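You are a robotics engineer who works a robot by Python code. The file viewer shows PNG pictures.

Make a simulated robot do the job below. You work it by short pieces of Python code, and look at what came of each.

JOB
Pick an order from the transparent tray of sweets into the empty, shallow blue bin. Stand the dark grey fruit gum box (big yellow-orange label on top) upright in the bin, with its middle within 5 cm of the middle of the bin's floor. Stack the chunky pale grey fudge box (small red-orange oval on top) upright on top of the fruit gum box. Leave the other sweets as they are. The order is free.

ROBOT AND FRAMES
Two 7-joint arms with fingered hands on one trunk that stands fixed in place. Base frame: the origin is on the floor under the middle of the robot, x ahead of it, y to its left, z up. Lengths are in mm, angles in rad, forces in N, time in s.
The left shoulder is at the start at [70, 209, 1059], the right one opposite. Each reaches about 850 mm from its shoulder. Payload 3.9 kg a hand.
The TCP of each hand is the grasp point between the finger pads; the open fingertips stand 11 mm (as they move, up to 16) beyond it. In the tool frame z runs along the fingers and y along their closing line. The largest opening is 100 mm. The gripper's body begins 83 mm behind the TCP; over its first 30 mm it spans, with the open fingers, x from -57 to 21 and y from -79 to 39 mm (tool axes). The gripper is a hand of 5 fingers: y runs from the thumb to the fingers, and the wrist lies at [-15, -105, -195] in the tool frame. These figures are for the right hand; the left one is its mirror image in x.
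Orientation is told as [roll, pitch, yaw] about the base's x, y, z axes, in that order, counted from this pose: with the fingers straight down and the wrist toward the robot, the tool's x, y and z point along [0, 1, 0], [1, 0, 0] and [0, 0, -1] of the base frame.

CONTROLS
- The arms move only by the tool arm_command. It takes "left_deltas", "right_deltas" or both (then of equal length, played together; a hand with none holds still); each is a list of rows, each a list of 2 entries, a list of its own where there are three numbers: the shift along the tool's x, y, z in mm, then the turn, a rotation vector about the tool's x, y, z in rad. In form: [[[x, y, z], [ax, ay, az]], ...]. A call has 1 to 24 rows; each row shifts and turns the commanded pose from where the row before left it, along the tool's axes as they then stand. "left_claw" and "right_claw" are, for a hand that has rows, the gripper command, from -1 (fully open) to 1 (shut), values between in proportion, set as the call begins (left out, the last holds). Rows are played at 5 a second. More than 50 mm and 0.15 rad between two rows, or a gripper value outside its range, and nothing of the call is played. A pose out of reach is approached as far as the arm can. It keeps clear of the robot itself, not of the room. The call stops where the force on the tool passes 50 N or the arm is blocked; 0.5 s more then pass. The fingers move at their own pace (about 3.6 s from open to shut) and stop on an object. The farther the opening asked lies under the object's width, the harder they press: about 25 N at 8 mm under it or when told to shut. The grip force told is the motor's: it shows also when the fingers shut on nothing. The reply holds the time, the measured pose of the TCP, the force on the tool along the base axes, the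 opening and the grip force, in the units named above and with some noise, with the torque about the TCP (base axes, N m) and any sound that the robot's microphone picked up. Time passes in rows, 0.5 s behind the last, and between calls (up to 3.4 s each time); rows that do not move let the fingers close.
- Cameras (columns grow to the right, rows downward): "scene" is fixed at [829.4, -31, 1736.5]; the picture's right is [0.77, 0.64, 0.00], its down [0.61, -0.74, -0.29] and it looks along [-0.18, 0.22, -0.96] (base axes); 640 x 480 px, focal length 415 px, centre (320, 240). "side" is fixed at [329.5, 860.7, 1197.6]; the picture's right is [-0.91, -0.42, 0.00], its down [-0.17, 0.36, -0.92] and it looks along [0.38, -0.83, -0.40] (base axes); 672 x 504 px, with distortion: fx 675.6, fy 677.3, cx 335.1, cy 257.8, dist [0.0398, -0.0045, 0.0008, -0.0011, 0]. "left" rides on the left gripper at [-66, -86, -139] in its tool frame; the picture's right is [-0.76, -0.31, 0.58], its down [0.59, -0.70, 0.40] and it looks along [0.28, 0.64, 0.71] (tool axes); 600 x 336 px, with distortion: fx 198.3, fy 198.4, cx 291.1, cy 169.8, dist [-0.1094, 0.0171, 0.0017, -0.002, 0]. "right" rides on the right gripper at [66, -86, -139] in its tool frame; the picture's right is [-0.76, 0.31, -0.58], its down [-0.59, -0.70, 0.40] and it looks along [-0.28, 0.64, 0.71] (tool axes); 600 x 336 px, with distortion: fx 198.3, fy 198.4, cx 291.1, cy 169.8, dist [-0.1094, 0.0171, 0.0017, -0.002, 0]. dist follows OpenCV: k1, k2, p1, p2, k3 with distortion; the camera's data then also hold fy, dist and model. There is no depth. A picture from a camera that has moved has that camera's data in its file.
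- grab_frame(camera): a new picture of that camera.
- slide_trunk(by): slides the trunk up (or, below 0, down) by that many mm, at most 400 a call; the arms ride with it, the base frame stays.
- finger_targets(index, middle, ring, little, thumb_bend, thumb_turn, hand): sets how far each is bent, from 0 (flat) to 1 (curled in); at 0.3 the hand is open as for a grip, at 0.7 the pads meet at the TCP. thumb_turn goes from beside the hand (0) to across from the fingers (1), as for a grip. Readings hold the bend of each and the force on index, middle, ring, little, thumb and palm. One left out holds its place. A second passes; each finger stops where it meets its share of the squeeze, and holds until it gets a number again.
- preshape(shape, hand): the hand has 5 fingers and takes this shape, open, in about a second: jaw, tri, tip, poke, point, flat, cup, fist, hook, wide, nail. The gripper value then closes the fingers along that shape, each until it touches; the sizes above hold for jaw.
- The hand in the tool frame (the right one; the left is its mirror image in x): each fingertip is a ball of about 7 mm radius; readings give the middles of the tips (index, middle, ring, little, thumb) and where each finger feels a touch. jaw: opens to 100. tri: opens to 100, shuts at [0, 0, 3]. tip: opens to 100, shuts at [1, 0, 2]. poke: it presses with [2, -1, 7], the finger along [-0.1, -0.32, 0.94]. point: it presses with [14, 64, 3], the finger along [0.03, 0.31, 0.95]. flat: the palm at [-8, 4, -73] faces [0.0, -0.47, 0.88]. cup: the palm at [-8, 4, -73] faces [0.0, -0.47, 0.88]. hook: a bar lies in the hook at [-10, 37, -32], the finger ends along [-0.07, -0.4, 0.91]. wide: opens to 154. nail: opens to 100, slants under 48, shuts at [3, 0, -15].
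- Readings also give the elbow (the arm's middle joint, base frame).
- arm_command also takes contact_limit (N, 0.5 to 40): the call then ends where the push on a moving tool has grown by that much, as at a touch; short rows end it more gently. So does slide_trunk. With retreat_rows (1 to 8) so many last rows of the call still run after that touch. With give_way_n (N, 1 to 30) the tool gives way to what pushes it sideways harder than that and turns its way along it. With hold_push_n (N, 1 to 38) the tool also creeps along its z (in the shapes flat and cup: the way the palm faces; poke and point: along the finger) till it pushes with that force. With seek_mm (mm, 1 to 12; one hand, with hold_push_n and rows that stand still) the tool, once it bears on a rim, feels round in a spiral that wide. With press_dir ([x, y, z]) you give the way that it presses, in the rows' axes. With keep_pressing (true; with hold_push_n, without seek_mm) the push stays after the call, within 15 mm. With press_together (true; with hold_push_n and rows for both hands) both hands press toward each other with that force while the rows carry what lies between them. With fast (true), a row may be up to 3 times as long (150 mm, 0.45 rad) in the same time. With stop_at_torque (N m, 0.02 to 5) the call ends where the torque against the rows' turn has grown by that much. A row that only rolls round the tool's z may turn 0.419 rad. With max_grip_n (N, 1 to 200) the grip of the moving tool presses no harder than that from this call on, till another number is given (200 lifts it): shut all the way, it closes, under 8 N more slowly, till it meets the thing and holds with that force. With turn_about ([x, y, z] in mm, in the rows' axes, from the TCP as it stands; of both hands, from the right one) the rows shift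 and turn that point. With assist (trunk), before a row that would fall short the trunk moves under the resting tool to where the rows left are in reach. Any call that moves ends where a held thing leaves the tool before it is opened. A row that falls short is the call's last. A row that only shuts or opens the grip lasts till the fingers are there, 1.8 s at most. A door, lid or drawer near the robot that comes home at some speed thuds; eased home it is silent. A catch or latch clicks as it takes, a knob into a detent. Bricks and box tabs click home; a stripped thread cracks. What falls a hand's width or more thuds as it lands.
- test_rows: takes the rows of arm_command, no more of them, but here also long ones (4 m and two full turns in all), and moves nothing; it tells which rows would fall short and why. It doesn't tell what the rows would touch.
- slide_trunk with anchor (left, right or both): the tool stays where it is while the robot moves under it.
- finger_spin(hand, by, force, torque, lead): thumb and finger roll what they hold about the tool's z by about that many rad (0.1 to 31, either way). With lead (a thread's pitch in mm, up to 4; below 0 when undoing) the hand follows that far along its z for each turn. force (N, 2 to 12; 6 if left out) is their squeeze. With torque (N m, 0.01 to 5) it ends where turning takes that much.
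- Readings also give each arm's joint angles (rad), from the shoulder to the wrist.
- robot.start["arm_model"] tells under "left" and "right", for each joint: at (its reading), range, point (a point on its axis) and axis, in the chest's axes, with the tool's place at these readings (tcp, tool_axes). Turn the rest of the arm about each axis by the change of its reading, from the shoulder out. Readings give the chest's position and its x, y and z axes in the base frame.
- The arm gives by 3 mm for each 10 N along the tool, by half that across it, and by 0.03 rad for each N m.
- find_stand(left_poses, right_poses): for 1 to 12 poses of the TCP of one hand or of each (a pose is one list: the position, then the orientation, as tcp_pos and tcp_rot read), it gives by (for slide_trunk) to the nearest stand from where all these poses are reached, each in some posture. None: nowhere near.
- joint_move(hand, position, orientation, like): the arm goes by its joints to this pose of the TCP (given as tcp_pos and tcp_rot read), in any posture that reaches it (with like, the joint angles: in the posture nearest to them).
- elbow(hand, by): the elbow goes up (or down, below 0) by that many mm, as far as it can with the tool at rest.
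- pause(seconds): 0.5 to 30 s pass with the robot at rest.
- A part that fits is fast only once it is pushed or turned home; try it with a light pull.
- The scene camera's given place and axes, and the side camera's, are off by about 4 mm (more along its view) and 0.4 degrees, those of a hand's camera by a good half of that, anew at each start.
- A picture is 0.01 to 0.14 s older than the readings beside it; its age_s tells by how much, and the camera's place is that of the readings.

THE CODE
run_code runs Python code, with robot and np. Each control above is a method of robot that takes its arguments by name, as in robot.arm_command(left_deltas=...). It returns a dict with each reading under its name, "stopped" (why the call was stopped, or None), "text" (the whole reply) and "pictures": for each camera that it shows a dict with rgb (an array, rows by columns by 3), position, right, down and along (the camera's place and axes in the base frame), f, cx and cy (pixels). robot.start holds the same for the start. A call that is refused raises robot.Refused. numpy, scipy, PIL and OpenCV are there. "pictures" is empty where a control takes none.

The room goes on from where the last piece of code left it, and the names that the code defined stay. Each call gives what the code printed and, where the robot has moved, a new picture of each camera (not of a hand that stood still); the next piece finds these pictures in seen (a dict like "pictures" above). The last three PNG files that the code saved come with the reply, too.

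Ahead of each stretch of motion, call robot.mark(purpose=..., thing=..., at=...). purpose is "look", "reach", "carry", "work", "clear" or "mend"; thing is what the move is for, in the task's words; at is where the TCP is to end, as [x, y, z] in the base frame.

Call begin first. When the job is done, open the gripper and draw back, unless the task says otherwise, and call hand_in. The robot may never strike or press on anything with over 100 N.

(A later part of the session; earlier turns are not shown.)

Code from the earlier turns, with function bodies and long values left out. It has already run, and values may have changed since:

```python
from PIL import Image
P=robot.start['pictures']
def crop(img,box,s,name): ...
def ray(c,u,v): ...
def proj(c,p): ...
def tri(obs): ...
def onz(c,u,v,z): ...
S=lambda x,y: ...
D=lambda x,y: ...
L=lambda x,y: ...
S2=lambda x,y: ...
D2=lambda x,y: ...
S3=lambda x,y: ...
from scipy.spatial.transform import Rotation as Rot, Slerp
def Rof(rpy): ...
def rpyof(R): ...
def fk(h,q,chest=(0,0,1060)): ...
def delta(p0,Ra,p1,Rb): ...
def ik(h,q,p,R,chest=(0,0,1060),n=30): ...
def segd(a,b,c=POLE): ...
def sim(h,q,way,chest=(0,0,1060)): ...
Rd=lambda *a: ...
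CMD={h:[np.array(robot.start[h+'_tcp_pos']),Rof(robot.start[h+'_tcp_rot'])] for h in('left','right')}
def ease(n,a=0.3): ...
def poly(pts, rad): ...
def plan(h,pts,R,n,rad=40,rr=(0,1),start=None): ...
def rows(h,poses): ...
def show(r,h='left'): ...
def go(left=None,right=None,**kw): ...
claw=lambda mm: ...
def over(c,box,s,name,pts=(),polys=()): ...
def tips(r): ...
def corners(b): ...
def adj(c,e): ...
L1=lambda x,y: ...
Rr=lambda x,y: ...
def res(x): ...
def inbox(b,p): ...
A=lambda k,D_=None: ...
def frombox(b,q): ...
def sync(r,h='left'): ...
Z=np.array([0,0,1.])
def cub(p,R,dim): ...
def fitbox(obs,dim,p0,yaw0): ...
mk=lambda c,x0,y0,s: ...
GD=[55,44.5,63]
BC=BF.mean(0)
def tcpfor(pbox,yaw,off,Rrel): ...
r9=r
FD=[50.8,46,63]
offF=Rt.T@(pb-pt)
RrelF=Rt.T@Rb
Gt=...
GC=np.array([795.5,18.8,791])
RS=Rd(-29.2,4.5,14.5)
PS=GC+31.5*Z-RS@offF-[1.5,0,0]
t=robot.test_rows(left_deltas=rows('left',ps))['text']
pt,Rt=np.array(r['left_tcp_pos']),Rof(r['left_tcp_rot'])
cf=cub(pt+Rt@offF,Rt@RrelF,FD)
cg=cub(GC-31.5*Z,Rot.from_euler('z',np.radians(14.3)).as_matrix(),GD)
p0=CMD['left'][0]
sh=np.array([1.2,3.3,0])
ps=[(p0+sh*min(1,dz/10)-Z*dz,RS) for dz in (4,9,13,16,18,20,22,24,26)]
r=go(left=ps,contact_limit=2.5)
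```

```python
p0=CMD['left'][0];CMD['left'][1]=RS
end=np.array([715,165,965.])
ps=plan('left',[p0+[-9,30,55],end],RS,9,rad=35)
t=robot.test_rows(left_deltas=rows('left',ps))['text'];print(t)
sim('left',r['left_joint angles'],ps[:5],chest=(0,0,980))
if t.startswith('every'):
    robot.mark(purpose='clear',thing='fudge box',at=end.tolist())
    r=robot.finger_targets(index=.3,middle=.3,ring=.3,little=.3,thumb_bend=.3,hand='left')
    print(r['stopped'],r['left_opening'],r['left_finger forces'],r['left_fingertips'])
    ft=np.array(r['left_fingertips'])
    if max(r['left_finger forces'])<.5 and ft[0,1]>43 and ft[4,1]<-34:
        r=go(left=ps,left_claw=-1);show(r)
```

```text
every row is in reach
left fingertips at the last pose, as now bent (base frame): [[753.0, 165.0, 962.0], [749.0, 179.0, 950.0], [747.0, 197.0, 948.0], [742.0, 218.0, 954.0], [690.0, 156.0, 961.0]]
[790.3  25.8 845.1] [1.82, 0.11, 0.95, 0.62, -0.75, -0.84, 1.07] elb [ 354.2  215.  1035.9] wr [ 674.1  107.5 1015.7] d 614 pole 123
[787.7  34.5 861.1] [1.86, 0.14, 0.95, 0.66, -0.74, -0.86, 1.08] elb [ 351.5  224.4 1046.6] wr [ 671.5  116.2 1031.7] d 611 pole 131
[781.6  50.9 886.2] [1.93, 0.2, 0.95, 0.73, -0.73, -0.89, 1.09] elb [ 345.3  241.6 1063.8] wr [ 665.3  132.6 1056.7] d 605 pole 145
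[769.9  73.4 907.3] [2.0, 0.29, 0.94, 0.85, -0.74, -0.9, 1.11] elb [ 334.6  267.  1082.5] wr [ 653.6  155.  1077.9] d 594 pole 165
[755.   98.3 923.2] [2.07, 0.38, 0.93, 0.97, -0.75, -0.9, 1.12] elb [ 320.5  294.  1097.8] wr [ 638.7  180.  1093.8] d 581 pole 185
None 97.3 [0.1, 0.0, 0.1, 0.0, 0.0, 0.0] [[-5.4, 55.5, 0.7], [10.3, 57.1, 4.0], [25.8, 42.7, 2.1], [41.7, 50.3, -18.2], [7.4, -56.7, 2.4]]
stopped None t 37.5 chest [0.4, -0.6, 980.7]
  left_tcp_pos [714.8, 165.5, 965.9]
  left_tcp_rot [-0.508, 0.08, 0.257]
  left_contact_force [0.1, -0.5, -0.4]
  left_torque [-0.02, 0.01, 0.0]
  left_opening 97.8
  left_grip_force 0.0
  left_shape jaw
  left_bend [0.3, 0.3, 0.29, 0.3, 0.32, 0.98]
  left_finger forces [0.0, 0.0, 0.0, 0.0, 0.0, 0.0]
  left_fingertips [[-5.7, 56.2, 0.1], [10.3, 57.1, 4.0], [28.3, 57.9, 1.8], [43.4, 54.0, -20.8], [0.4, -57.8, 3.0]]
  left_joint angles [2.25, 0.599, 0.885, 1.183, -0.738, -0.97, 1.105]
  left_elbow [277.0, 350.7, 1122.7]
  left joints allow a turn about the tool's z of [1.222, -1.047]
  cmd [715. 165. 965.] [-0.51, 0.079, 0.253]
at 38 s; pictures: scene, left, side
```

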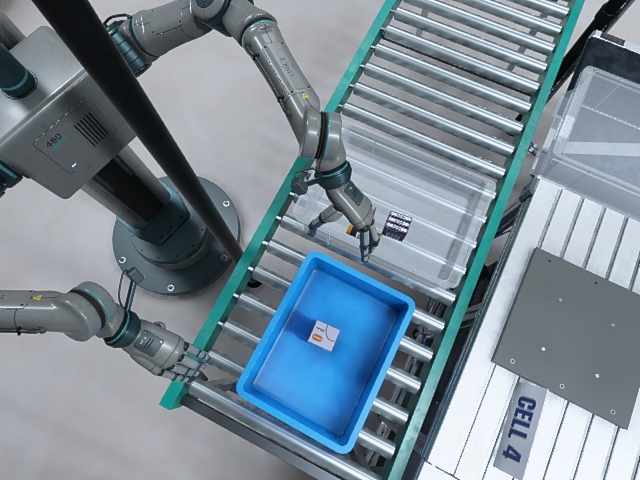

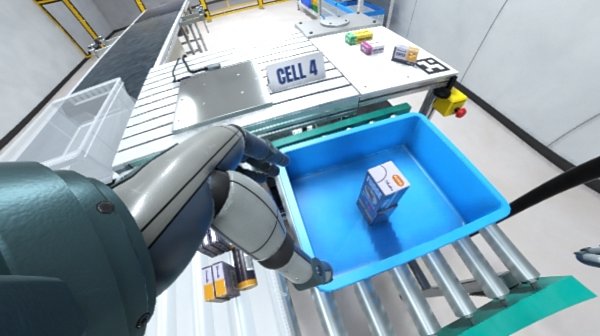

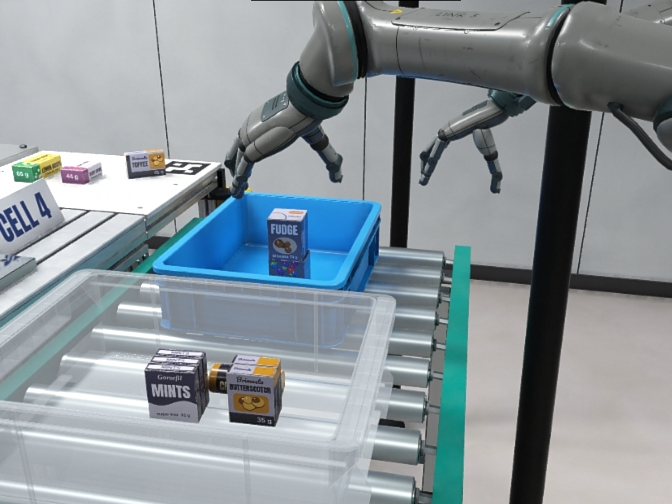

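```python
over(A('side'),(245,195,330,295),9,'a.png',cg[:4])
over(A('left'),(340,145,430,240),9,'b.png',[BC])
Image.fromarray(np.vstack([P['side']['rgb'][335:455,110:310],seen['side']['rgb'][335:455,110:310]])).resize((800,960),Image.BICUBIC).save('c.png')
print('gum box from bin middle, mm:',np.linalg.norm(Gt.mean(0)[:2]-BC[:2]).round(1))
```

```text
gum box from bin middle, mm: 21.2
at 38 s; pictures: a.png, b.png, c.png
```

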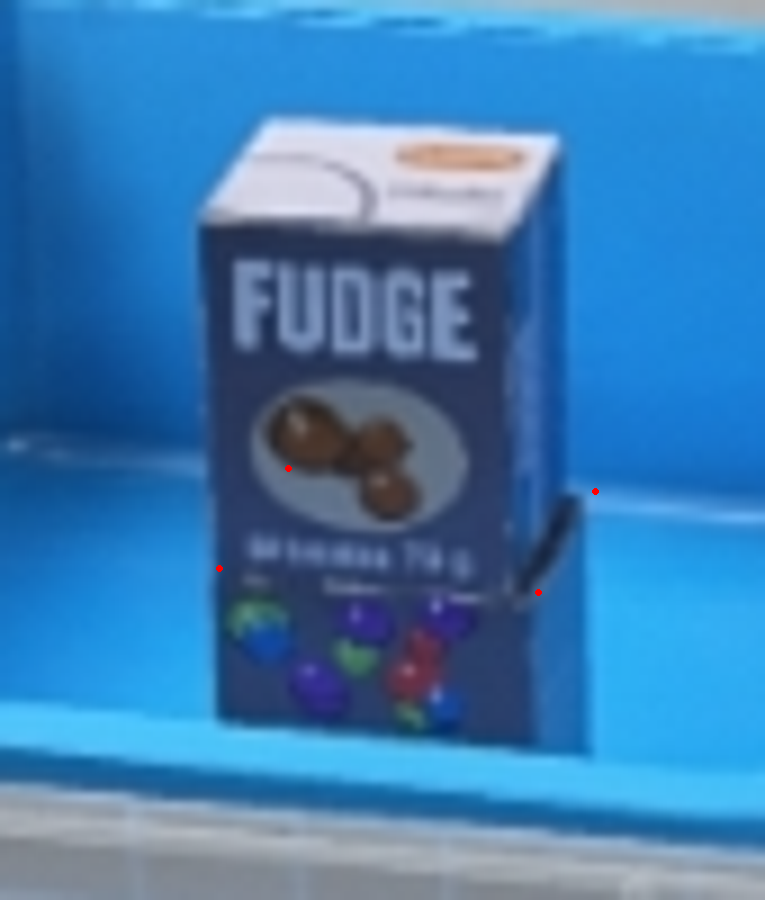

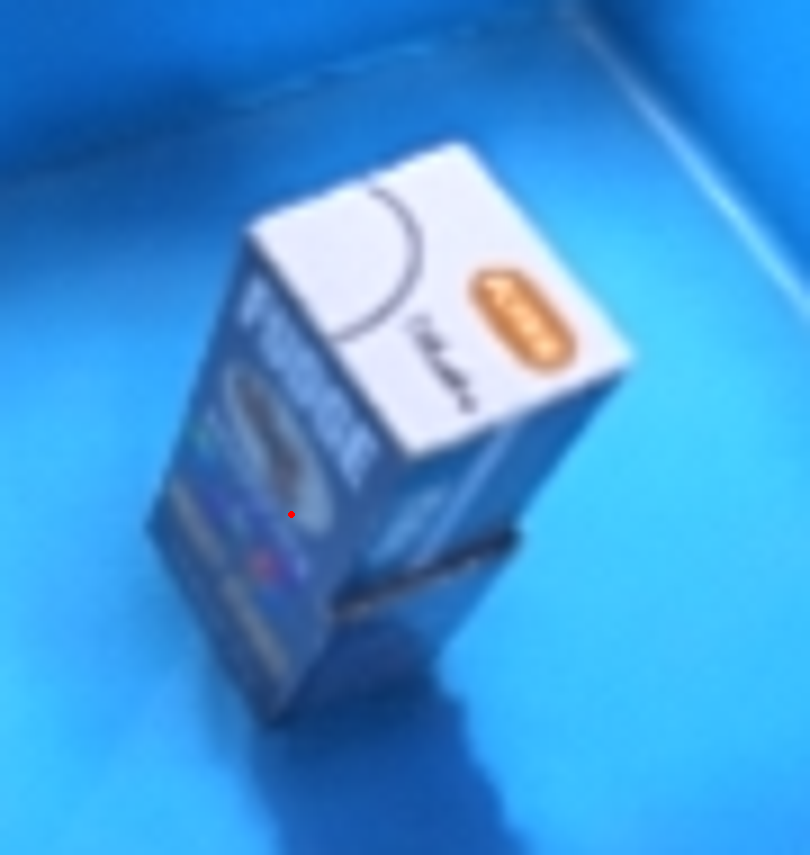

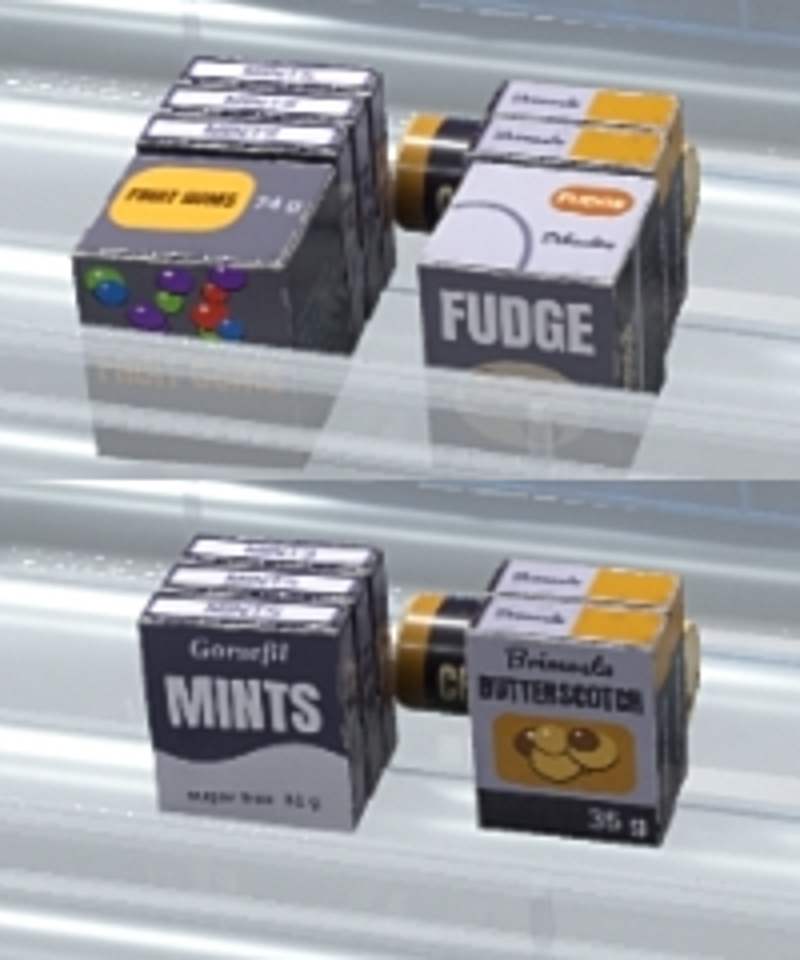

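Request:
hand_in()

```text
Handed in.
```

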